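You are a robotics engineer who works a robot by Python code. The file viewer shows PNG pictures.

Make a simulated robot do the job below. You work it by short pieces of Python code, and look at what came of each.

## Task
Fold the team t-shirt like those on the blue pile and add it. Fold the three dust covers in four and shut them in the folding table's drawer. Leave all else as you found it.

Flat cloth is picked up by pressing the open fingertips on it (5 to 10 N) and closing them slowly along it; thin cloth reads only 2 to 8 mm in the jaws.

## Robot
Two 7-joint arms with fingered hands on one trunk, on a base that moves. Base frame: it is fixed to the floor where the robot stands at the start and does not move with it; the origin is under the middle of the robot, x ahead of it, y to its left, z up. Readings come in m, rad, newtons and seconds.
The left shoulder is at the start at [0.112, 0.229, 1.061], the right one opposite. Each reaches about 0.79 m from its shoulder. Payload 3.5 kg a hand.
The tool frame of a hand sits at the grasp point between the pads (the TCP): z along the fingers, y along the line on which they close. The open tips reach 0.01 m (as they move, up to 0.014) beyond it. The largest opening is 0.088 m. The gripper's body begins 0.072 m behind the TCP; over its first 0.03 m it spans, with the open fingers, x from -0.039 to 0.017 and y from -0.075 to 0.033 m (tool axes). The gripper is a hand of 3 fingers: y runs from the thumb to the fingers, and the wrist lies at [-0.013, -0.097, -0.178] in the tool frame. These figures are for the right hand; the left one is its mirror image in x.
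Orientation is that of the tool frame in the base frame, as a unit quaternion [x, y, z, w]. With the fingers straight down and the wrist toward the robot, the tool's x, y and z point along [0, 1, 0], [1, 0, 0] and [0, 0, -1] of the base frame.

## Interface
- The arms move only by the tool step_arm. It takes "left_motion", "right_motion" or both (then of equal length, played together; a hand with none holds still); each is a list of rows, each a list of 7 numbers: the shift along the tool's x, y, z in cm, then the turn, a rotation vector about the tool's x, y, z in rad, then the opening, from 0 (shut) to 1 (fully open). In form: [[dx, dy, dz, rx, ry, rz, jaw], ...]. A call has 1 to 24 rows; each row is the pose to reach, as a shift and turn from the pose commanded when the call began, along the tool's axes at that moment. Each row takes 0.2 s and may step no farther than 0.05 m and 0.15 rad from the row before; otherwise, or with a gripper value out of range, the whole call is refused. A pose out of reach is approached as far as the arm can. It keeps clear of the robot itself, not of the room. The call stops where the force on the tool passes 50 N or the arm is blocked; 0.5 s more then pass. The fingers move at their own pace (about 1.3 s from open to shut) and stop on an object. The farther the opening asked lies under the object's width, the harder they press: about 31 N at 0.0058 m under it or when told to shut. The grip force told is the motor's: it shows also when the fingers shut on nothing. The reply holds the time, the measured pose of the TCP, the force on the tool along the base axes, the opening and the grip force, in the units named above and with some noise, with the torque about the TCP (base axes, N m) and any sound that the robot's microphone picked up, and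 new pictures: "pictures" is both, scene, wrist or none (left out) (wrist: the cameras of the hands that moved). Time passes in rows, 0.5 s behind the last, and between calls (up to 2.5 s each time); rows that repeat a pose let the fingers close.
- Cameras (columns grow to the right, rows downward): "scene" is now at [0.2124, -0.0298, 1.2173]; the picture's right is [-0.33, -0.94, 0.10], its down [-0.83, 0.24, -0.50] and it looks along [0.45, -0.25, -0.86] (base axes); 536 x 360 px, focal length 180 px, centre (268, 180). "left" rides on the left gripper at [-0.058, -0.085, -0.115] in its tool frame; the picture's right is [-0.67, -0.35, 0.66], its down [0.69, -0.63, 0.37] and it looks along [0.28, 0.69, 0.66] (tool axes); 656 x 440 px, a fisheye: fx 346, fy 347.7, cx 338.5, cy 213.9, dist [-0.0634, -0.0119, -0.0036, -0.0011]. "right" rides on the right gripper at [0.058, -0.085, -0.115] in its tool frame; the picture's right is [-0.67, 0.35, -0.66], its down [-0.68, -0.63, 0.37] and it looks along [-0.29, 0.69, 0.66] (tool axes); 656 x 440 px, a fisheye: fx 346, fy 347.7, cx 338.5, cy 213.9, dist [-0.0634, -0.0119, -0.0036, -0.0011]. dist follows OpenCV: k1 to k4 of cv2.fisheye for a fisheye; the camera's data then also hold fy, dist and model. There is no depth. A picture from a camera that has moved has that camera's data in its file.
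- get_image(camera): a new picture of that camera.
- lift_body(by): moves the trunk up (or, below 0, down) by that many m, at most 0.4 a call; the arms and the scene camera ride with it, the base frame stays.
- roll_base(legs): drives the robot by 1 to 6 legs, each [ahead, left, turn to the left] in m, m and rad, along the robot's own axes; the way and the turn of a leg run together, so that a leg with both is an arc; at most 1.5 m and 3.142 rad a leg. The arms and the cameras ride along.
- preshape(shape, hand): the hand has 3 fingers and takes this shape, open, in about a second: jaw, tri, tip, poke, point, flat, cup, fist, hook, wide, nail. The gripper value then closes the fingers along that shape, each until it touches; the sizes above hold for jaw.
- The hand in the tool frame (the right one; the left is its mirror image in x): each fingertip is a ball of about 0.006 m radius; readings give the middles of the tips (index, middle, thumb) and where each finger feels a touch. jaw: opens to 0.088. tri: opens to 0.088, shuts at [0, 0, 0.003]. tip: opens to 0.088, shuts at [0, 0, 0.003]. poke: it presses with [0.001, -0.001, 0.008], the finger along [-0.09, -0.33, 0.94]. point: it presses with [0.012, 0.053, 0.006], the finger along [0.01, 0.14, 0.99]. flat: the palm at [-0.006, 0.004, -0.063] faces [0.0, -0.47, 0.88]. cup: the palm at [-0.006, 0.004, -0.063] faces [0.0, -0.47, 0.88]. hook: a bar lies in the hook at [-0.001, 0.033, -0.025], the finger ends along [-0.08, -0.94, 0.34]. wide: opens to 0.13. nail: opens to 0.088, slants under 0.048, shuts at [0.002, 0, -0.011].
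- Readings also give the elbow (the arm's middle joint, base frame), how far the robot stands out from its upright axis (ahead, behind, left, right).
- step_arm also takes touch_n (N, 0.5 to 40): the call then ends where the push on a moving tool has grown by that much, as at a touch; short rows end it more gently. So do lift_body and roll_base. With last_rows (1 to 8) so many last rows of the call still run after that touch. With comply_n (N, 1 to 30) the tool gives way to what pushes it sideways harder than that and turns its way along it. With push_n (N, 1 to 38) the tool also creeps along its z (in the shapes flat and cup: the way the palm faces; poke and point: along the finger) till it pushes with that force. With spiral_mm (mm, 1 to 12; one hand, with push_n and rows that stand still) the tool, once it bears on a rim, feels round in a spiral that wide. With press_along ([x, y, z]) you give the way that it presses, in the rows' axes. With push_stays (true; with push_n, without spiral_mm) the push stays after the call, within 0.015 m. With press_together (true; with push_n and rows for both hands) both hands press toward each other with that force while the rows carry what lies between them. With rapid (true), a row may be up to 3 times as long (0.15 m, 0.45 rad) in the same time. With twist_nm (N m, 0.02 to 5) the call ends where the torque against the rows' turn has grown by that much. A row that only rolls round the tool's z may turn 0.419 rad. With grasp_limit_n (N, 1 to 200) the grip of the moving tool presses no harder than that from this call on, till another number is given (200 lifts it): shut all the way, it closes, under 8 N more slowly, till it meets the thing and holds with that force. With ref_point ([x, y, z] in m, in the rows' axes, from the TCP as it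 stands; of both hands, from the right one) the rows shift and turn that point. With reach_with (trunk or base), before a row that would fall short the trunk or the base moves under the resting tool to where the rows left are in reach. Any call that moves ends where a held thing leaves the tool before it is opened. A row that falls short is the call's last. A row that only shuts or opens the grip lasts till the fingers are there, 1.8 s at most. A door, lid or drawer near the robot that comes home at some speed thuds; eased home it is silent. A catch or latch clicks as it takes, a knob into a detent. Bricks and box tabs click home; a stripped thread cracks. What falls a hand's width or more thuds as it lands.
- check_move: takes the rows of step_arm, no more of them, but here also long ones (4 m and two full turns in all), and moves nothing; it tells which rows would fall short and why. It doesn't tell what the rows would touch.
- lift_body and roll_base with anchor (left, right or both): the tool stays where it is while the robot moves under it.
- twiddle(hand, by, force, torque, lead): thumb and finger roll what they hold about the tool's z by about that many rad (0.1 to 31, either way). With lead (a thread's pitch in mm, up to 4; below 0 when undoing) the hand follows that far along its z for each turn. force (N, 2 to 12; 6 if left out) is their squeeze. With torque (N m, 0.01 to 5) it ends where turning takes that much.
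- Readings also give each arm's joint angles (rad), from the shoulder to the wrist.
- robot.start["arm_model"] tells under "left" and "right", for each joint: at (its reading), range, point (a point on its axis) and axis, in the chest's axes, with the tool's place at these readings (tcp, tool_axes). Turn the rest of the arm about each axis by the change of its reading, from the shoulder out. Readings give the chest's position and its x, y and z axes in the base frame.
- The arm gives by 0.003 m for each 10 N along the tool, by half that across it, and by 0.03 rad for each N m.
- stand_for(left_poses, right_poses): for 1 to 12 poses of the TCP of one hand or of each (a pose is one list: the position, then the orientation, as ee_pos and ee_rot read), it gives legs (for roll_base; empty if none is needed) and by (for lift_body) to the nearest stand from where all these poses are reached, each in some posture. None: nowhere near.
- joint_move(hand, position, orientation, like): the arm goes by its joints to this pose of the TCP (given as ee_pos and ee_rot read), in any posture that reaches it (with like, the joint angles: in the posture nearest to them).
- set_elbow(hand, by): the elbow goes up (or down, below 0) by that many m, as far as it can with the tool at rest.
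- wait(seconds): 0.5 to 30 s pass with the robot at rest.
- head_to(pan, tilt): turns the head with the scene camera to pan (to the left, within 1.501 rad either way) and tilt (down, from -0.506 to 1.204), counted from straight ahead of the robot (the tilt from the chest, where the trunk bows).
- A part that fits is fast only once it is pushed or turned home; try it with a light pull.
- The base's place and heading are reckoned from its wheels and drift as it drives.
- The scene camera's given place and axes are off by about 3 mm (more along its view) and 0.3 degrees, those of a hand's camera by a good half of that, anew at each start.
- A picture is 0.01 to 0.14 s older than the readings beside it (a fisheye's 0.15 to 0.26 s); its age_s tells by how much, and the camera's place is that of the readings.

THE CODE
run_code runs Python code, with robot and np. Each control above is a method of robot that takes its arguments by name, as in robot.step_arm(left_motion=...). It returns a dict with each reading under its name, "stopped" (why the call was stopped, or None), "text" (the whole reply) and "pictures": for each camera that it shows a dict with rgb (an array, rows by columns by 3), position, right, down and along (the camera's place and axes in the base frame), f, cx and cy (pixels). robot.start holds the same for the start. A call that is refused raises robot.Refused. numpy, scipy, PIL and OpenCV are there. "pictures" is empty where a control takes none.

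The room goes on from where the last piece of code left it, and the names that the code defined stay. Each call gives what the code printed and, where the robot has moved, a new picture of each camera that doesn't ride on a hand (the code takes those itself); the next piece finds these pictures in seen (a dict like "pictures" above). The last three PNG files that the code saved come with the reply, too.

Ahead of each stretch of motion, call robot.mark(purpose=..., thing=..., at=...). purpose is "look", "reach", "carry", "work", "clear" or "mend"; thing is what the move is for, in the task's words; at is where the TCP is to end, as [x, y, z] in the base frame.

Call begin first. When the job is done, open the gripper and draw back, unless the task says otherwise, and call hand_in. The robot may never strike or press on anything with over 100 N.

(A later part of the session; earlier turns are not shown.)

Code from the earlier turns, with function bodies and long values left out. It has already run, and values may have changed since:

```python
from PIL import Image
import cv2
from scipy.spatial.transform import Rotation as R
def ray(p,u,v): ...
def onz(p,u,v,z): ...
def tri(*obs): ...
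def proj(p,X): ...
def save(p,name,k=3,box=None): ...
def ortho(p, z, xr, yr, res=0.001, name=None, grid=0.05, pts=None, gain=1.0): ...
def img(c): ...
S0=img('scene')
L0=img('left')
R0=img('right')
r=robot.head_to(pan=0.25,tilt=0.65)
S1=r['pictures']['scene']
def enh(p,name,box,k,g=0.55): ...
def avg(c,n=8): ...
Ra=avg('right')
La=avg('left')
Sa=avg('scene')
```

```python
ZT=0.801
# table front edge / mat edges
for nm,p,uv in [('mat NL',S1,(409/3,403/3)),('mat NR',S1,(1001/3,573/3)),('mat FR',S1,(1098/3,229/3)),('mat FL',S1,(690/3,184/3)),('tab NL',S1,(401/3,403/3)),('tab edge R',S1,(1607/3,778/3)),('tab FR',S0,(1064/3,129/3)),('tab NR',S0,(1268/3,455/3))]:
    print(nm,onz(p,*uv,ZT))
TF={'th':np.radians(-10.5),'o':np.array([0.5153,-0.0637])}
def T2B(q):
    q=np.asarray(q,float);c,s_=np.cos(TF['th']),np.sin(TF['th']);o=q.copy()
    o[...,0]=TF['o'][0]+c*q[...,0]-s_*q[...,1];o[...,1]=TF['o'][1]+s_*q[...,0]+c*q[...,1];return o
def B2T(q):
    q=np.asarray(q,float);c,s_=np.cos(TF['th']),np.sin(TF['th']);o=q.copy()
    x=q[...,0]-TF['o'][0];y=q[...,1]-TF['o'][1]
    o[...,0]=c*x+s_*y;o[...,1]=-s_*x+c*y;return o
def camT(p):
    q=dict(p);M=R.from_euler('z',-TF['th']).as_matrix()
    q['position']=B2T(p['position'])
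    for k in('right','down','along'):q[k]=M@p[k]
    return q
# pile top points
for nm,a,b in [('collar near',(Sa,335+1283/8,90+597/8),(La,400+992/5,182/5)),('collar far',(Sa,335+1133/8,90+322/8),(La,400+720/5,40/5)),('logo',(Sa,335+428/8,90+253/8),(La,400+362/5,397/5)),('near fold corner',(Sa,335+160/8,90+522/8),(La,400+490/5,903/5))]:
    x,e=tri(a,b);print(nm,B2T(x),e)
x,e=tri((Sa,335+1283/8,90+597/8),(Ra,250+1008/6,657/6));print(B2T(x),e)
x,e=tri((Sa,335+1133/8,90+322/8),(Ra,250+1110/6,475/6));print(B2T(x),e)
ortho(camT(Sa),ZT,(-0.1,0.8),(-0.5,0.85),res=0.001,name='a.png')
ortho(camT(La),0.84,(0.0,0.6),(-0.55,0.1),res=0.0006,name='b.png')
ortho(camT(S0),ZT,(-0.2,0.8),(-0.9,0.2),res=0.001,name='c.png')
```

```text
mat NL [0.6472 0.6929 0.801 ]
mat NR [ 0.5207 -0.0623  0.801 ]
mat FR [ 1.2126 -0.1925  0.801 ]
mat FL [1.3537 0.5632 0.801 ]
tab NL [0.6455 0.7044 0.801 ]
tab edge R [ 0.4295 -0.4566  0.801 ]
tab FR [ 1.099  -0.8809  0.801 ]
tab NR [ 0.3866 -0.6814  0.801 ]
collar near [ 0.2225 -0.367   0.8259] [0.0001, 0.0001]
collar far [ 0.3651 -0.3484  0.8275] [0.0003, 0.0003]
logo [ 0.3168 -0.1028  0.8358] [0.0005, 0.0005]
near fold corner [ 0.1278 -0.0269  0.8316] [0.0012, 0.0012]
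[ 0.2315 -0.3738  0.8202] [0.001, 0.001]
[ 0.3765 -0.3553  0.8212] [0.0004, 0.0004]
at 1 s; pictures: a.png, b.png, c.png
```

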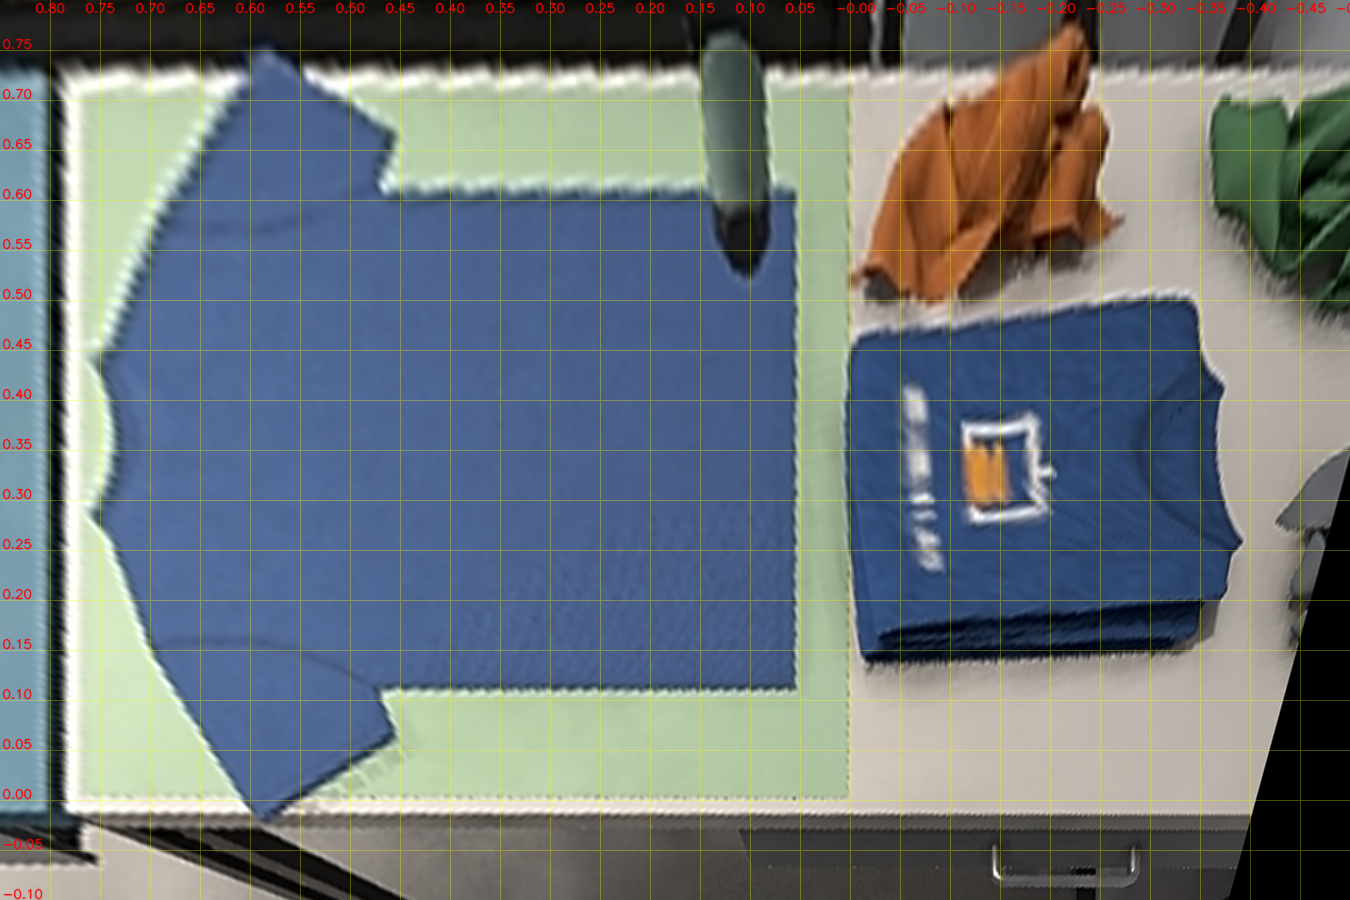

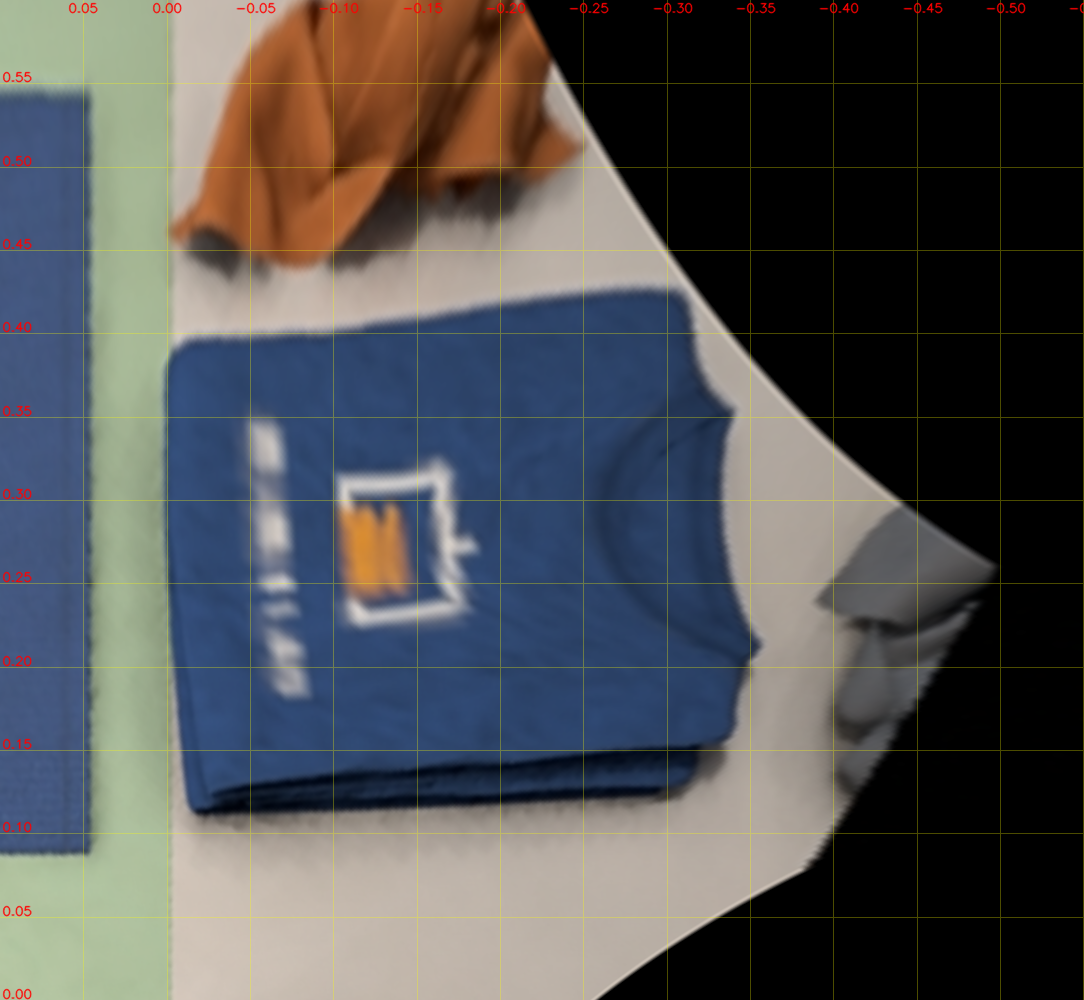

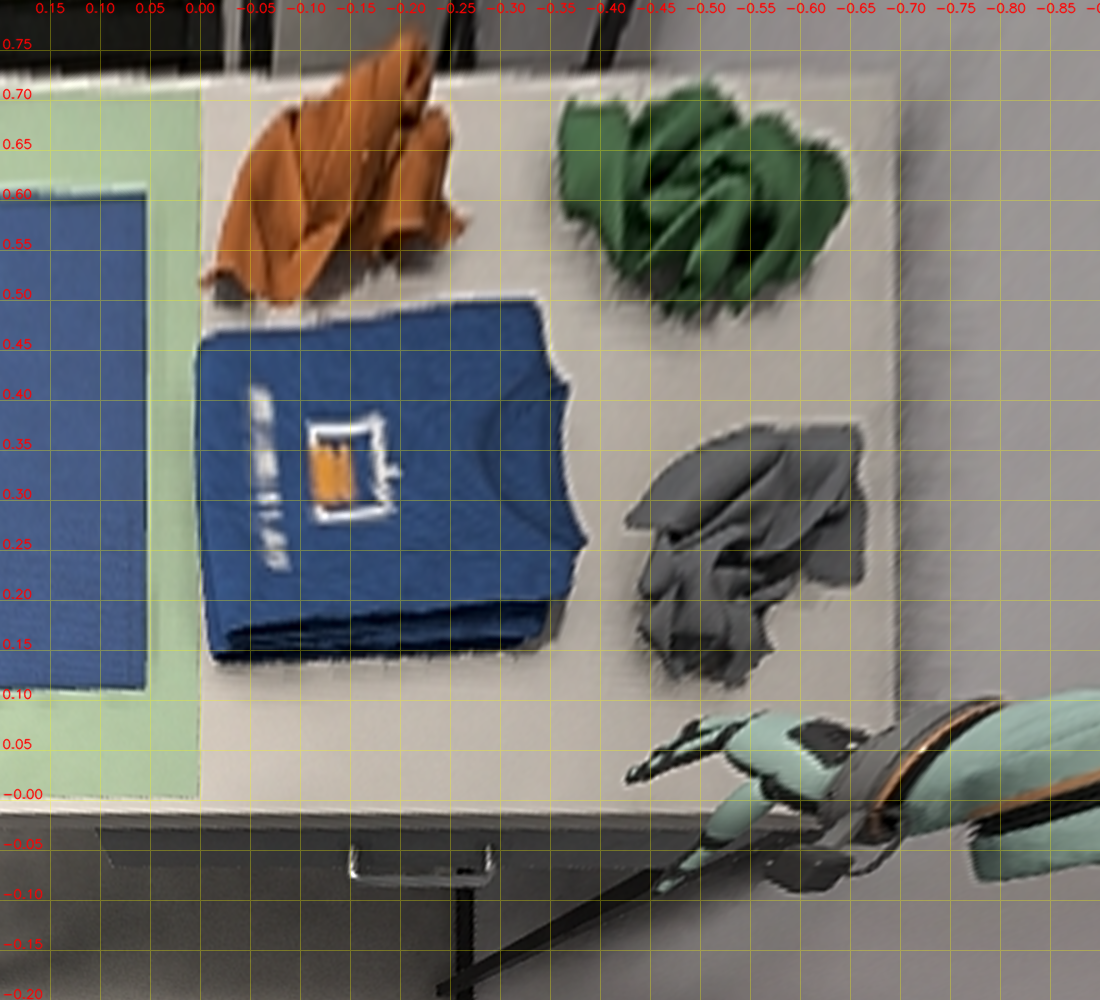

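```python
from scipy.optimize import least_squares
AM=robot.start['arm_model']
def fk(h,q,full=False):
    m=AM[h];Rm=np.eye(3);t=np.zeros(3);pts=[]
    for i in range(7):
        a=np.array(m['axis'][i]);a/=np.linalg.norm(a);p=np.array(m['point'][i])
        pts.append(Rm@p+t)
        Ri=R.from_rotvec(a*(q[i]-m['at'][i])).as_matrix()
        t=t+Rm@(p-Ri@p);Rm=Rm@Ri
    P=Rm@np.array(m['tcp'])+t;A=Rm@np.array(m['tool_axes']).T
    return (P,A,np.array(pts)) if full else (P,A)
def ori(yaw=0,pitch=0,roll=0):
    # table frame; yaw: direction of tool y (thumb->fingers) from +U toward +V; pitch: fingers lean toward tool y; roll: lean about tool y
    M=np.array([[0,1,0],[1,0,0],[0,0,-1.]]).T
    return R.from_euler('z',yaw,degrees=True).as_matrix()@M@R.from_euler('y',roll,degrees=True).as_matrix()@R.from_euler('x',-pitch,degrees=True).as_matrix()
def RzT(): return R.from_euler('z',TF['th']).as_matrix()
def poseB(p,M): return list(map(float,T2B(p)))+list(map(float,R.from_matrix(RzT()@M).as_quat()))
for U in [0.55,0.6,0.7]:
  for z in (0.805,):
    r=robot.stand_for(left_poses=[poseB([U,0.55,z],ori())],right_poses=[poseB([0.59,0.08,z],ori())])
    print(U,r['text'])
r=robot.stand_for(left_poses=[poseB([0.7,0.55,0.805],ori()),poseB([0.1,0.55,0.805],ori())],right_poses=[poseB([0.59,0.08,z],ori()),poseB([0.12,0.08,z],ori())]);print(r)
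print(B2T([0,0,0]))
for z in (0.25,0.35,0.45): print(z,onz(S1,762/3,920/3,z),onz(S0,822/3,820/3,z))
print(tri((S0,822/3,820/3),(L0,1260/2,717/2)))
print(robot.check_move(left_motion=[[0,45,30,0,0,0,1]])['text'])
print(robot.check_move(left_motion=[[23,35,32,0,0,0,1]])['text'])
print(robot.check_move(left_motion=[[23,32,32,0,0,0,1]])['text'])
print(robot.check_move(left_motion=[[23,38,32,0,0,0,1]])['text'])
```

```text
0.55 legs: [[0.45, 0.225, 0.0]]
by: 0.0
0.6 legs: [[0.45, 0.225, 0.0]]
by: 0.0
0.7 legs: None
by: None
{'stopped': None, 'text': 'legs: None\nby: None', 'legs': None, 'by': None, 'pictures': {}}
[-0.5183 -0.0313  0.    ]
0.25 [0.2177 0.1547 0.25  ] [ 0.2152 -0.1616  0.25  ]
0.35 [0.2181 0.1409 0.35  ] [ 0.2149 -0.148   0.35  ]
0.45 [0.2186 0.127  0.45  ] [ 0.2146 -0.1343  0.45  ]
(array([ 0.2152, -0.179 ,  0.1345]), [0.0017, 0.0017])
left hand would fall short: row 1 (row 1: the arm is stretched; short by 0.188 m and 0.0 rad; no clear posture reaches the last pose from here; it does with the base 0.2 m ahead and 0.0 to the left; with reach_with the robot looks for a place from which the rows are in reach)
left fingertips at the last pose, as now bent (base frame): [[0.965, -0.006, 0.832], [0.966, 0.008, 0.831], [0.866, -0.001, 0.833]]
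left hand would fall short: row 1 (row 1: joint 7 at its end (1 is at the shoulder); short by 0.028 m and 0.0 rad; the last pose is in reach with the trunk moved by -0.05 m; with reach_with the robot looks for a place from which the rows are in reach)
left fingertips at the last pose, as now bent (base frame): [[0.865, 0.224, 0.812], [0.866, 0.238, 0.811], [0.766, 0.229, 0.813]]
every row is in reach
left fingertips at the last pose, as now bent (base frame): [[0.835, 0.224, 0.812], [0.836, 0.238, 0.811], [0.736, 0.229, 0.813]]
left hand would fall short: row 1 (row 1: joint 7 at its end (1 is at the shoulder); short by 0.068 m and 0.0 rad; the last pose is in reach with the trunk moved by -0.1 m; with reach_with the robot looks for a place from which the rows are in reach)
left fingertips at the last pose, as now bent (base frame): [[0.895, 0.224, 0.812], [0.896, 0.238, 0.811], [0.796, 0.229, 0.813]]
at 1 s; pictures: scene
```

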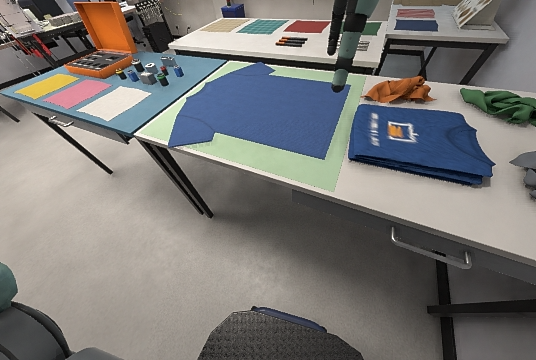

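```python
def rotm(a,t):
    K=np.array([[0,-a[2],a[1]],[a[2],0,-a[0]],[-a[1],a[0],0]]);return np.eye(3)+np.sin(t)*K+(1-np.cos(t))*K@K
MD={}
for h in AM:
    m=AM[h];ax=np.array(m['axis']);ax/=np.linalg.norm(ax,axis=1)[:,None]
    u_,_,v_=np.linalg.svd(np.array(m['tool_axes']).T)
    MD[h]=dict(ax=ax,pt=np.array(m['point']),at=np.array(m['at']),lo=np.array(m['range'])[:,0],hi=np.array(m['range'])[:,1],tcp=np.array(m['tcp']),A=u_@v_)
def fkj(h,q):
    m=MD[h];Rm=np.eye(3);t=np.zeros(3);pts=np.zeros((7,3));axs=np.zeros((7,3))
    for i in range(7):
        p=m['pt'][i];pts[i]=Rm@p+t;axs[i]=Rm@m['ax'][i]
        Ri=rotm(m['ax'][i],q[i]-m['at'][i]);t=t+Rm@(p-Ri@p);Rm=Rm@Ri
    P=Rm@m['tcp']+t
    return P,Rm@m['A'],pts,np.vstack([np.cross(axs,P-pts).T,axs.T])
def ik1(h,P,A,q0,it=60,marg=0.03):
    m=MD[h];q=np.array(q0,float);lo=m['lo']+marg;hi=m['hi']-marg
    for k in range(it):
        p,a,pts,J=fkj(h,q);e=np.r_[P-p,0.25*R.from_matrix(A@a.T).as_rotvec()]
        if np.linalg.norm(e)<5e-4:break
        J=J.copy();J[3:]*=0.25
        for _ in range(2):
            dq=J.T@np.linalg.solve(J@J.T+2e-4*np.eye(6),e)
            bad=((q<=lo+1e-6)&(dq<0))|((q>=hi-1e-6)&(dq>0))
            if not bad.any():break
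            J[:,bad]=0
        n=np.abs(dq).max()
        q=np.clip(q+dq*min(1,0.4/max(n,1e-9)),lo,hi)
    return q,np.linalg.norm(e),pts
CH=dict(p=np.array([0.0594,-0.0019,1.0383])-np.array([0.0039,0.0015,0]),A=np.array(robot.start['chest axes']).T)
rng=np.random.default_rng(0)
def iks(h,Pb,Ab,ch=None,n=12):
    ch=ch or CH
    P=ch['A'].T@(np.array(Pb)-ch['p']);A=ch['A'].T@Ab;m=MD[h];out=[]
    for k in range(n):
        q,e,pts=ik1(h,P,A,rng.uniform(m['lo'],m['hi']))
        if e<1e-3: out.append((q,ch['A']@pts[3]+ch['p']))
    return out
for h in ('left','right'):
    sg=1 if h=='left' else -1
    for yaw in (0,-45*sg,-90*sg):
        o=iks(h,[0.6,0.25*sg,0.805],ori(yaw))
        print(h,yaw)
        for q,el in o[:7]: print('   ',q.round(2),el.round(2))
```

```text
left 0
    [ 2.35 -0.17  2.54  1.86 -0.69 -1.   -1.25] [0.36 0.06 1.12]
    [ 1.02  1.08 -0.63  1.86 -2.8   1.56 -2.73] [0.3  0.46 0.94]
    [ 1.24  1.24 -0.98  1.87 -2.62  1.35 -2.49] [0.3  0.47 1.  ]
    [ 1.63  1.32 -1.52  1.88 -2.47  1.08 -2.22] [0.31 0.46 1.07]
    [ 2.02  1.27 -2.04  1.87 -2.37  0.84 -1.96] [0.32 0.43 1.13]
left -45
    [ 1.03  1.14 -0.62  1.64 -2.05  1.24  2.59] [0.29 0.47 0.96]
    [ 1.09 -0.    0.73  1.64  1.24 -2.61  0.05] [0.33 0.2  0.83]
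    [ 1.34 -0.19  1.13  1.65  1.85  2.58  0.72] [0.35 0.14 0.88]
    [ 1.09  0.    0.72  1.64  1.24 -2.6   0.05] [0.33 0.2  0.83]
    [ 0.87  0.48  0.17  1.63  1.54 -2.11  0.21] [0.3  0.34 0.82]
    [ 2.26  1.14 -2.53  1.64 -0.15  0.31  1.92] [0.34 0.4  1.17]
    [ 1.25 -0.14  1.    1.65  1.94  2.62  0.8 ] [0.35 0.15 0.86]
left -90
    [2.13 0.23 2.53 1.21 0.9  1.91 0.07] [0.41 0.18 1.1 ]
    [ 1.08  0.6   0.02  1.2  -2.83  2.39  1.01] [0.34 0.35 0.88]
    [ 1.26  1.03 -0.78  1.21 -1.73  1.67  1.41] [0.34 0.43 0.97]
    [ 1.11  0.41  0.31  1.2   2.15 -2.83 -0.07] [0.35 0.31 0.87]
right 0
    [ 2.32  1.08 -2.49  1.86  1.07 -0.57  1.85] [ 0.34 -0.38  1.19]
    [ 0.99 -0.17  0.59  1.86  2.13  2.13  2.02] [ 0.3  -0.16  0.81]
    [ 2.34  1.06 -2.53  1.86 -2.37  0.54 -1.53] [ 0.34 -0.38  1.19]
    [ 0.82  0.5  -0.03  1.85  2.82  2.07  2.79] [ 0.29 -0.35  0.81]
    [ 1.19 -0.37  0.91  1.87  2.01  1.98  1.84] [ 0.31 -0.1   0.85]
    [ 2.13  1.22 -2.19  1.87  1.18 -0.76  1.69] [ 0.33 -0.42  1.15]
right 45
    [ 1.07  1.17 -0.7   1.64 -2.    1.18  2.63] [ 0.29 -0.47  0.97]
    [ 2.27  1.13 -2.53  1.64 -0.14  0.3   1.92] [ 0.34 -0.4   1.17]
    [ 0.86  0.68 -0.03  1.63  1.61 -1.86  0.22] [ 0.29 -0.39  0.85]
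    [ 1.06  0.02  0.68  1.64  1.27 -2.58  0.08] [ 0.33 -0.21  0.83]
    [ 1.95  1.31 -2.    1.66  2.24 -0.49 -0.26] [ 0.32 -0.45  1.12]
    [ 1.27 -0.16  1.02  1.65  1.92  2.61  0.79] [ 0.35 -0.15  0.86]
    [ 2.03  1.28 -2.12  1.65  2.35 -0.43 -0.36] [ 0.32 -0.44  1.13]
right 90
    [2.14 0.22 2.54 1.21 0.91 1.9  0.08] [ 0.41 -0.19  1.1 ]
    [ 1.79 -0.03  1.81  1.23  1.05  2.68 -0.32] [ 0.4  -0.15  1.  ]
    [ 1.27  1.03 -0.81  1.22 -1.71  1.65  1.43] [ 0.34 -0.43  0.98]
    [ 1.18  0.95 -0.59  1.22  2.32 -1.8  -0.63] [ 0.34 -0.42  0.95]
    [ 2.11  0.99 -2.46  1.22 -2.76 -1.14 -1.56] [ 0.37 -0.37  1.14]
    [ 2.01  1.06 -2.23  1.22 -0.47  1.15  1.1 ] [ 0.36 -0.39  1.12]
    [ 1.2   0.96 -0.63  1.22  2.34 -1.77 -0.65] [ 0.34 -0.42  0.95]
at 1 s; pictures: none, as the robot has not moved
```

```python
def fam(q): return ('q6+' if q[5]>0 else 'q6-')+(' q7+' if q[6]>0.3 else ' q7-')
for x in (0.3,0.45,0.6,0.76):
  for yaw,pitch in ((0,0),(0,25),(-30,0),(-60,0),(-90,0)):
    o=[a for a in iks('left',[x,0.22,0.83],ori(yaw,pitch),n=30) if a[1][2]>0.93 and a[1][1]>0.25]
    d={}
    for q,el in o: d.setdefault(fam(q),[]).append((q,el))
    print(x,yaw,pitch)
    for k,v in d.items():
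        zs=[e[2] for q,e in v];b=max(v,key=lambda a:np.min(np.minimum(a[0]-MD['left']['lo'],MD['left']['hi']-a[0])))
        print('     ',k,len(v),'elbow z %.2f-%.2f'%(min(zs),max(zs)),b[0].round(2))
for U in (0.62,0.65,0.68,0.70,0.73):
    print(U,robot.stand_for(left_poses=[poseB([U,0.54,0.805],ori())])['text'].replace('\n',' '))
```

```text
0.3 0 0
0.3 0 25
0.3 -30 0
0.3 -60 0
0.3 -90 0
      q6+ q7+ 4 elbow z 1.12-1.12 [-0.45  1.92  0.5   2.48 -1.22  0.79  2.  ]
      q6- q7- 5 elbow z 1.12-1.12 [-0.89  1.92  0.93  2.46  2.32 -0.79 -0.73]
0.45 0 0
      q6+ q7- 3 elbow z 1.00-1.13 [-1.1   2.3   1.22  2.35 -2.61  1.21 -1.85]
      q6- q7+ 7 elbow z 0.96-1.21 [-0.67  2.42  0.75  2.37  1.13 -1.    2.07]
0.45 0 25
0.45 -30 0
      q6+ q7- 7 elbow z 1.12-1.22 [-0.54  2.35  0.55  2.29 -2.28  0.46 -2.09]
      q6- q7+ 3 elbow z 1.18-1.23 [ 2.44  1.54 -2.49  2.39  0.96 -0.58  1.34]
0.45 -60 0
      q6- q7- 8 elbow z 0.99-1.20 [ 0.74  1.42 -0.43  2.2   1.89 -1.17  0.15]
      q6+ q7+ 7 elbow z 1.03-1.22 [ 0.87  1.52 -0.62  2.21 -1.79  1.02  2.69]
0.45 -90 0
      q6+ q7+ 9 elbow z 1.00-1.20 [ 0.96  1.4  -0.65  2.01 -1.57  1.35  1.9 ]
      q6- q7- 3 elbow z 0.99-1.14 [ 0.91  1.35 -0.57  2.01  2.32 -1.41 -0.43]
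0.6 0 0
      q6+ q7- 5 elbow z 0.95-1.13 [ 2.02  1.24 -1.93  1.89 -2.35  0.96 -2.01]
      q6- q7+ 2 elbow z 1.00-1.10 [ 1.29  1.17 -0.95  1.89  1.34 -1.49  1.49]
0.6 0 25
      q6- q7+ 5 elbow z 1.00-1.12 [ 1.19  1.27 -1.08  2.13  0.63 -1.31  1.85]
0.6 -30 0
      q6- q7+ 4 elbow z 0.96-1.07 [ 1.1   1.12 -0.65  1.78  1.55 -1.33  0.66]
      q6+ q7- 3 elbow z 1.05-1.20 [ 1.51  1.32 -1.28  1.79 -2.04  0.92 -2.97]
0.6 -60 0
      q6+ q7+ 2 elbow z 1.01-1.06 [ 1.56  1.28 -1.35  1.57 -1.41  0.94  2.32]
      q6- q7- 1 elbow z 1.12-1.12 [ 1.96  1.26 -1.94  1.57  2.57 -0.69 -0.62]
0.6 -90 0
      q6- q7- 7 elbow z 0.95-1.16 [ 1.21  0.9  -0.52  1.26  2.29 -1.87 -0.49]
      q6+ q7+ 6 elbow z 0.93-1.11 [ 1.49  1.11 -1.15  1.27 -1.42  1.46  1.52]
0.76 0 0
      q6+ q7- 6 elbow z 0.99-1.13 [ 1.82  0.83 -1.68  0.95 -1.89  0.9  -2.72]
      q6- q7+ 6 elbow z 0.93-1.13 [ 1.7   0.82 -1.38  0.95  1.57 -1.05  0.91]
0.76 0 25
      q6- q7+ 4 elbow z 1.03-1.14 [ 1.59  0.99 -1.45  1.37  0.68 -0.81  1.63]
0.76 -30 0
      q6+ q7+ 4 elbow z 0.97-1.09 [ 1.53  0.71 -0.82  0.72 -2.1   1.21  2.5 ]
      q6- q7- 2 elbow z 0.95-0.95 [ 1.45  0.32  0.38  0.71  0.79 -1.61 -0.13]
0.76 -60 0
0.76 -90 0
0.62 legs: [[0.45, 0.3, 0.0], [0.0, 0.0, -0.524]] by: 0.0
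0.65 legs: [[0.45, 0.375, 0.0], [0.0, 0.0, -1.047]] by: 0.0
0.68 legs: [[0.45, 0.375, 0.0], [0.0, 0.0, -1.047]] by: 0.0
0.7 legs: [[0.45, 0.375, 0.0], [0.0, 0.0, -1.047]] by: 0.0
0.73 legs: [[0.45, 0.375, 0.0], [0.0, 0.0, -1.047]] by: 0.0
at 1 s; pictures: scene
```

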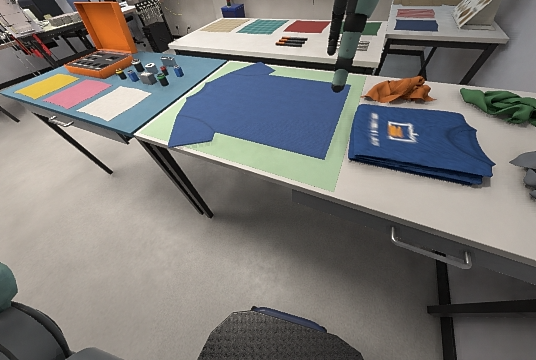

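```python
QL=[1.29,1.25,-0.95,1.95,1.3,-1.4,1.5]
ST=robot.start
def chest(st=None):
    st=st or ST
    return dict(p=np.array(st['chest position']),A=np.array(st['chest axes']).T)
for h,sg in(('left',1),('right',-1)):
    ch=chest();P=ch['A'].T@(np.array([0.58,0.24*sg,1.07])-ch['p']);A=ch['A'].T@ori(0)
    q,e,pts=ik1(h,P,A,QL);print(h,q.round(2),e,ch['A']@pts[3]+ch['p'])
    q0=np.array(ST[h+'_joint angles'])
    for t in np.linspace(0,1,11):
        p,a,pts,_=fkj(h,q0+(q-q0)*t);print('   ',(ch['A']@p+ch['p']).round(3),(ch['A']@pts[3]+ch['p']).round(2),(ch['A']@a[:,2]).round(2))
```

```text
left [ 1.82  1.33 -0.9   1.77  2.01 -1.92  1.48] 6.665080880622005e-06 [0.3146 0.45   1.1247]
    [ 0.465 -0.001  1.135] [0.3  0.29 1.29] [ 0. -0. -1.]
    [ 0.433 -0.062  1.137] [0.31 0.31 1.27] [-0.26 -0.45 -0.85]
    [ 0.409 -0.11   1.183] [0.32 0.32 1.26] [-0.42 -0.81 -0.41]
    [ 0.416 -0.125  1.26 ] [0.33 0.34 1.24] [-0.31 -0.93  0.17]
    [ 0.463 -0.101  1.331] [0.34 0.36 1.22] [ 0.07 -0.78  0.62]
    [ 0.537 -0.043  1.364] [0.34 0.37 1.2 ] [ 0.56 -0.45  0.69]
    [0.61  0.03  1.344] [0.34 0.39 1.18] [ 0.92 -0.11  0.37]
    [0.656 0.102 1.281] [0.34 0.41 1.17] [ 0.98  0.11 -0.15]
    [0.662 0.16  1.199] [0.33 0.42 1.15] [ 0.76  0.16 -0.64]
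    [0.631 0.205 1.124] [0.32 0.44 1.14] [ 0.38  0.1  -0.92]
    [0.58 0.24 1.07] [0.31 0.45 1.12] [ 0. -0. -1.]
right [ 1.82  1.33 -0.9   1.77  2.01 -1.92  1.48] 6.611787206853361e-06 [ 0.315  -0.4508  1.1247]
    [ 0.374 -0.44   0.859] [ 0.09 -0.44  1.26] [ 0. -0. -1.]
    [ 0.427 -0.453  0.877] [ 0.09 -0.46  1.23] [ 0.16 -0.02 -0.99]
    [ 0.471 -0.46   0.897] [ 0.09 -0.49  1.2 ] [ 0.26 -0.04 -0.96]
    [ 0.508 -0.462  0.915] [ 0.11 -0.5   1.18] [ 0.33 -0.04 -0.94]
    [ 0.539 -0.454  0.931] [ 0.13 -0.52  1.15] [ 0.35 -0.04 -0.94]
    [ 0.563 -0.437  0.947] [ 0.16 -0.52  1.13] [ 0.33 -0.01 -0.94]
    [ 0.582 -0.409  0.964] [ 0.19 -0.52  1.11] [ 0.29  0.02 -0.96]
    [ 0.594 -0.373  0.984] [ 0.22 -0.51  1.11] [ 0.23  0.05 -0.97]
    [ 0.598 -0.331  1.008] [ 0.25 -0.5   1.11] [ 0.15  0.07 -0.99]
    [ 0.593 -0.285  1.037] [ 0.29 -0.48  1.11] [ 0.07  0.05 -1.  ]
    [ 0.58 -0.24  1.07] [ 0.32 -0.45  1.12] [ 0. -0. -1.]
at 1 s; pictures: none, as the robot has not moved
```

```python
def upd(r):
    global ST
    if 'left_ee_pos' in r and 'right_ee_pos' in r: ST=r
    else:
        ST=dict(ST);ST.update(r)
    return r
def cur(h):
    return B2T(np.array(ST[h+'_ee_pos'])),RzT().T@R.from_quat(ST[h+'_ee_rot']).as_matrix()
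def baseT():
    x,y,a=ST['robot x, y, heading'];p=B2T([x,y,0]);return np.array([p[0],p[1],np.degrees(a-TF['th'])])
def rep(r=None):
    r=r or ST
    print('t',r.get('clock'),'stopped:',r.get('stopped'),'| base',baseT().round(3))
    for h in('left','right'):
        p,M=cur(h);yaw=np.degrees(np.arctan2(M[1,1],M[0,1]))
        print(' ',h,p.round(4),'yaw %.0f'%yaw,'z',M[:,2].round(2),'F',ST[h+'_force'],'open',ST[h+'_opening'],'grip',ST[h+'_gripper_force'],'q',np.round(ST[h+'_joint angles'],2),'el',B2T(ST[h+'_elbow']).round(2))
    known=('clock','left_','right_','trunk','robot x','stands','chest','head')
    for l in r.get('text','').split('\n'):
        if not l.startswith(known) or 'touch' in l: print('  >>',l)
QR=[1.82,1.33,-0.9,1.77,2.01,-1.92,1.48]
qd=list(map(float,R.from_matrix(ori(0)).as_quat()))
robot.mark(purpose='reach',thing='team t-shirt',at=[0.58,-0.24,1.07])
r=upd(robot.joint_move(hand='right',position=[0.58,-0.24,1.07],orientation=qd,like=QR));rep()
robot.mark(purpose='reach',thing='team t-shirt',at=[0.58,0.24,1.07])
try:
    r=upd(robot.joint_move(hand='left',position=[0.58,0.24,1.07],orientation=qd,like=QR));rep()
    r=upd(robot.lift_body(by=-0.1));print(r['text'])
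except robot.Refused as e: print('refused',e)
```

```text
t 4.5 stopped: None | base [-0.515 -0.029 10.615]
  left [-0.0585  0.0526  1.133 ] yaw 11 z [-0.  0. -1.] F [0.7, 0.4, -0.1] open 0.0873 grip 0.1 q [ 2.7   0.87 -1.57  1.76 -1.89  1.77 -2.25] el [-0.28  0.31  1.29]
  right [ 0.0953 -0.1625  1.0703] yaw 10 z [-0.  0. -1.] F [-0.7, 0.5, -0.3] open 0.0878 grip 0.0 q [ 1.83  1.34 -0.91  1.78  2.01 -1.92  1.48] el [-0.13 -0.42  1.13]
t 9.5 stopped: None | base [-0.515 -0.029 10.615]
  left [0.0074 0.3102 1.0697] yaw 10 z [ 0.  0. -1.] F [-0.1, -0.4, 0.3] open 0.0876 grip 0.0 q [ 1.85  1.35 -0.92  1.78  2.02 -1.91  1.48] el [-0.29  0.47  1.13]
  right [ 0.0958 -0.1601  1.0699] yaw 10 z [ 0.  0. -1.] F [0.1, -0.8, -0.1] open 0.0878 grip 0.2 q [ 1.84  1.34 -0.91  1.78  2.02 -1.92  1.49] el [-0.13 -0.42  1.13]
clock: 11.9
left_ee_pos: [0.5785, 0.24, 0.973]
left_ee_rot: [0.708, 0.706, 0.0, 0.001]
left_force: [0.3, -0.4, 0.2]
left_torque: [0.0, -0.01, 0.01]
left_opening: 0.0876
left_gripper_force: 0.1
left_shape: jaw
left_fingertips: [[-0.0051, 0.0494, 0.0027], [0.0088, 0.05, 0.003], [0.0001, -0.0492, 0.0019]]
left_joint angles: [2.185, 1.504, -0.963, 1.92, 2.21, -2.025, 1.607]
left_elbow: [0.3336, 0.4672, 1.0204]
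right_ee_pos: [0.5779, -0.2399, 0.9727]
right_ee_rot: [0.709, 0.706, 0.0, 0.0]
right_force: [-0.6, 0.5, 0.5]
right_torque: [-0.01, 0.04, -0.01]
right_opening: 0.0878
right_gripper_force: 0.0
right_shape: jaw
right_fingertips: [[0.004, 0.0488, 0.002], [-0.0093, 0.0501, 0.003], [-0.001, -0.0503, 0.0008]]
right_joint angles: [2.189, 1.501, -0.965, 1.923, 2.208, -2.03, 1.62]
right_elbow: [0.3398, -0.4642, 1.0215]
trunk travel left (down, up): [-0.025, 0.43]
robot x, y, heading: [0.0039, 0.0015, 0.002]
stands out: [0.642, 0.249, 0.534, 0.533]
chest position: [0.1144, -0.0008, 0.9162]
chest axes: [[0.8846, 0.0, -0.4664], [0.0, 1.0, 0.0], [0.4664, 0.0, 0.8846]]
head pan, tilt: [0.248, 0.649]
at 12 s; pictures: scene
```

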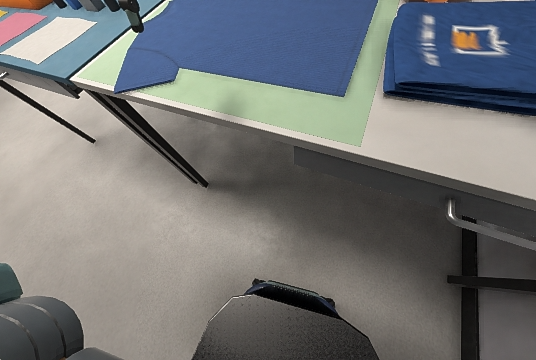

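```python
S2=seen['scene'];print({a:b for a,b in S2.items() if a!='rgb'})
enh(S2,'a.png',(0,180,536,360),3,g=0.6)
print(tri((S1,762/3,920/3),(S2,255,279)))
print(tri((S1,975/3,985/3),(S2,334,300)))
print(tri((S1,700/3,938/3),(S2,232,297)))
for z in (0.8,0.7,0.5,0.3):print(z,onz(S2,268,359,z),onz(S2,268,297,z))
def reachx(h,y,z,M,ch,q=QR):
    out=[];q=np.array(q)
    for x in np.arange(0.6,1.0,0.01):
        q,e,pts=ik1(h,ch['A'].T@(np.array([x,y,z])-ch['p']),ch['A'].T@M,q)
        if e>1e-3:break
        last=(round(x,2),q.round(2),(ch['A']@pts[3]+ch['p']).round(2))
    return last
print(reachx('left',0.21,0.805,ori(0),chest()))
print(reachx('left',0.21,0.805,ori(0,10),chest()))
print(reachx('right',-0.25,0.805,ori(0),chest()))
for U in (0.62,0.68,0.72):
    print(U,robot.stand_for(left_poses=[poseB([U,0.54,0.805],ori())],right_poses=[poseB([0.59,0.08,0.805],ori())])['text'].replace('\n',' '))
```

```text
{'position': array([0.3111, 0.0214, 1.0667]), 'right': array([ 0.2173, -0.9693, -0.1146]), 'down': array([-0.8899, -0.1485, -0.4313]), 'along': array([ 0.4011,  0.1957, -0.8949]), 'f': 179.7, 'cx': 268.0, 'cy': 180.0, 'age_s': 0.021}
(array([0.2175, 0.182 , 0.0705]), [0.0025, 0.0025])
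(array([ 0.2164, -0.1903,  0.0543]), [0.0029, 0.0029])
(array([0.1804, 0.2021, 0.3818]), [0.0065, 0.0065])
0.8 [0.2134 0.031  0.8   ] [0.2707 0.0439 0.8   ]
0.7 [0.1767 0.0346 0.7   ] [0.2555 0.0523 0.7   ]
0.5 [0.1034 0.0418 0.5   ] [0.2252 0.0691 0.5   ]
0.3 [0.0302 0.0491 0.3   ] [0.1948 0.086  0.3   ]
(np.float64(0.85), array([ 1.99,  0.65, -0.88,  0.53,  1.43, -1.38,  0.68]), array([0.47, 0.27, 0.93]))
(np.float64(0.89), array([ 2.05,  0.51, -0.86,  0.19,  1.31, -1.02,  0.41]), array([0.48, 0.23, 0.94]))
(np.float64(0.85), array([ 1.96,  0.72, -0.85,  0.52,  1.45, -1.37,  0.6 ]), array([ 0.47, -0.29,  0.93]))
0.62 legs: [[0.45, 0.225, 0.0], [0.0, 0.0, -0.262]] by: 0.1
0.68 legs: None by: None
0.72 legs: None by: None
at 12 s; pictures: scene, a.png
```

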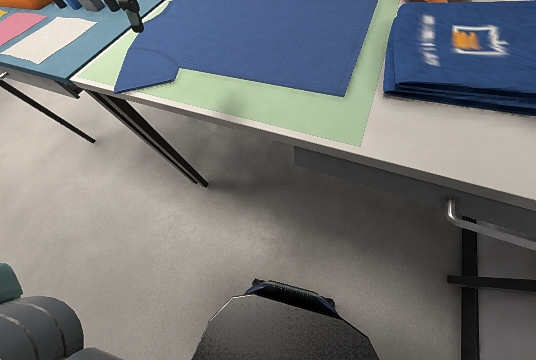

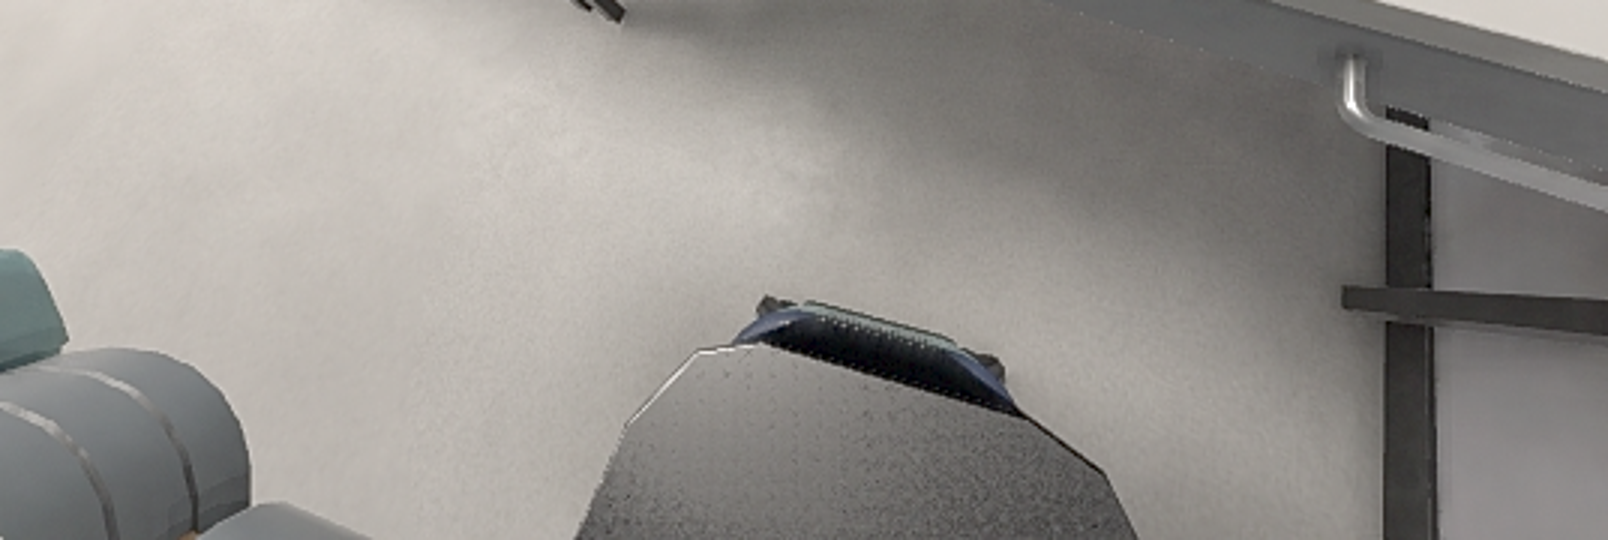

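```python
CH0=CH
for yaw,roll in((0,0),(-30,0),(-30,15),(-30,25),(-40,25),(-45,30)):
    print(yaw,roll,reachx('left',0.21,0.808,ori(yaw,0,roll),CH0),reachx('left',0.21,0.808,ori(yaw,0,roll),chest()))
print(reachx('right',-0.24,0.808,ori(0),CH0))
# shirt key points from the start pictures, table frame
SaT=camT(Sa);S0T=camT(S0);LaT=camT(La)
ortho(SaT,ZT+0.002,(0.45,0.8),(0.35,0.8),res=0.0005,name='a.png',grid=0.025)
ortho(S0T,ZT+0.002,(0.45,0.8),(0.0,0.8),res=0.0007,name='b.png',grid=0.05)
```

```text
0 0 (np.float64(0.8), array([ 1.7 ,  0.42, -0.93,  0.19,  1.4 , -1.01,  0.41]), array([0.42, 0.23, 1.01])) (np.float64(0.85), array([ 2.  ,  0.65, -0.88,  0.52,  1.43, -1.38,  0.68]), array([0.47, 0.27, 0.93]))
-30 0 (np.float64(0.77), array([ 1.55,  0.61, -0.78,  0.54,  1.67, -1.17, -0.09]), array([0.41, 0.3 , 0.99])) (np.float64(0.83), array([ 1.95,  0.7 , -0.71,  0.51,  1.7 , -1.45,  0.05]), array([0.47, 0.29, 0.93]))
-30 15 (np.float64(0.8), array([ 1.62,  0.5 , -0.85,  0.4 ,  1.42, -1.01, -0.15]), array([0.41, 0.26, 1.  ])) (np.float64(0.86), array([ 2.02,  0.59, -0.77,  0.37,  1.45, -1.28, -0.08]), array([0.48, 0.25, 0.94]))
-30 25 (np.float64(0.81), array([ 1.61,  0.5 , -0.97,  0.49,  1.23, -0.94, -0.02]), array([0.41, 0.26, 0.99])) (np.float64(0.87), array([ 1.98,  0.6 , -0.84,  0.51,  1.29, -1.23,  0.  ]), array([0.48, 0.26, 0.93]))
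-40 25 (np.float64(0.81), array([ 1.59,  0.52, -0.88,  0.49,  1.36, -0.92, -0.33]), array([0.41, 0.27, 0.99])) (np.float64(0.87), array([ 1.96,  0.62, -0.76,  0.51,  1.38, -1.22, -0.25]), array([0.48, 0.27, 0.92]))
-45 30 (np.float64(0.82), array([ 1.6 ,  0.5 , -0.88,  0.43,  1.37, -0.84, -0.51]), array([0.41, 0.26, 0.99])) (np.float64(0.88), array([ 1.95,  0.61, -0.75,  0.49,  1.36, -1.15, -0.4 ]), array([0.48, 0.27, 0.92]))
(np.float64(0.8), array([ 1.68,  0.46, -0.91,  0.19,  1.42, -1.01,  0.35]), array([ 0.42, -0.24,  1.01]))
at 12 s; pictures: a.png, b.png
```

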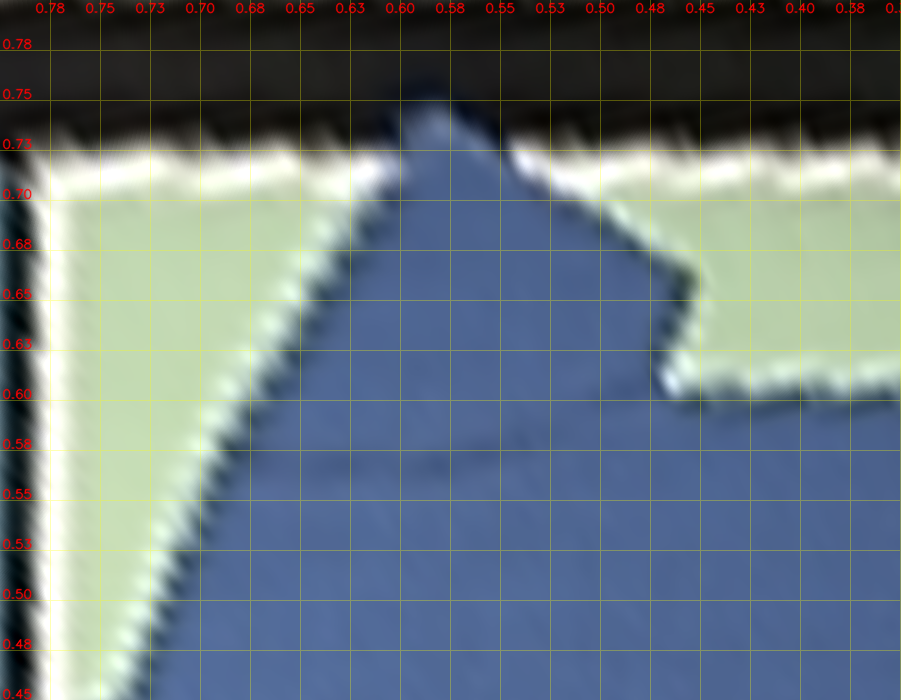

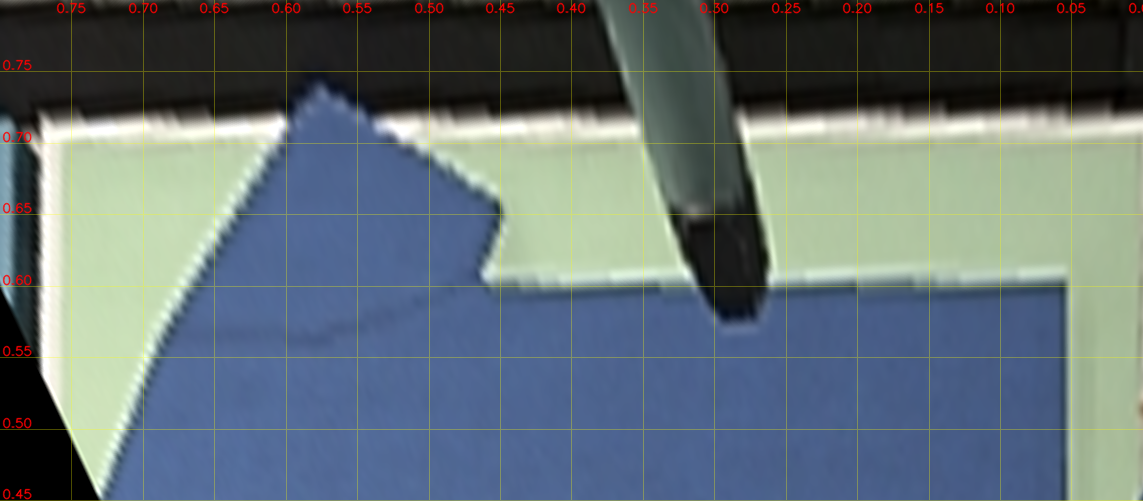

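```python
def leg_to(U,V,hd):
    b=baseT();d=np.array([U-b[0],V-b[1]]);t=np.radians(hd-b[2]);a=np.radians(b[2])+t/2
    k=np.sinc(t/2/np.pi)
    return [float((d[0]*np.cos(a)+d[1]*np.sin(a))/k),float((-d[0]*np.sin(a)+d[1]*np.cos(a))/k),float(t)]
def mark(purpose,thing,p): robot.mark(purpose=purpose,thing=thing,at=[round(float(x),3) for x in T2B(p)])
mark('reach','team t-shirt',[0.45,0.49,1.07])
r=upd(robot.lift_body(by=0.1))
L=leg_to(-0.15,0.33,-8);print(L)
r=upd(robot.roll_base(legs=[L]));rep()
r=upd(robot.head_to(pan=0.14,tilt=0.62));print(r['chest position'],r['chest axes'],r['stands out'])
S=camT(r['pictures']['scene']);save(S,'a.png')
ortho(S,ZT,(-0.1,0.8),(-0.3,0.9),res=0.001,name='b.png')
```

```text
[0.37446051212950315, 0.3522196489319643, -0.324885911618951]
t 17.1 stopped: None | base [-0.162  0.325 -8.522]
  left [0.4491 0.4755 1.0702] yaw -9 z [ 0. -0. -1.] F [-0.1, 0.5, 0.7] open 0.0876 grip 0.1 q [ 1.92  1.38 -1.04  1.79  2.02 -1.83  1.45] el [0.2  0.73 1.14]
  right [0.3767 0.0021 1.0695] yaw -9 z [-0.  0. -1.] F [-0.9, 0.4, -0.6] open 0.0878 grip 0.0 q [ 1.92  1.37 -1.04  1.78  2.02 -1.83  1.46] el [ 0.07 -0.17  1.14]
[0.4711, 0.2657, 1.0383] [[0.9056, -0.3137, -0.2854], [0.3274, 0.9449, 0.0], [0.2697, -0.0934, 0.9584]] [0.644, 0.263, 0.52, 0.52]
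at 18 s; pictures: scene, a.png, b.png
```

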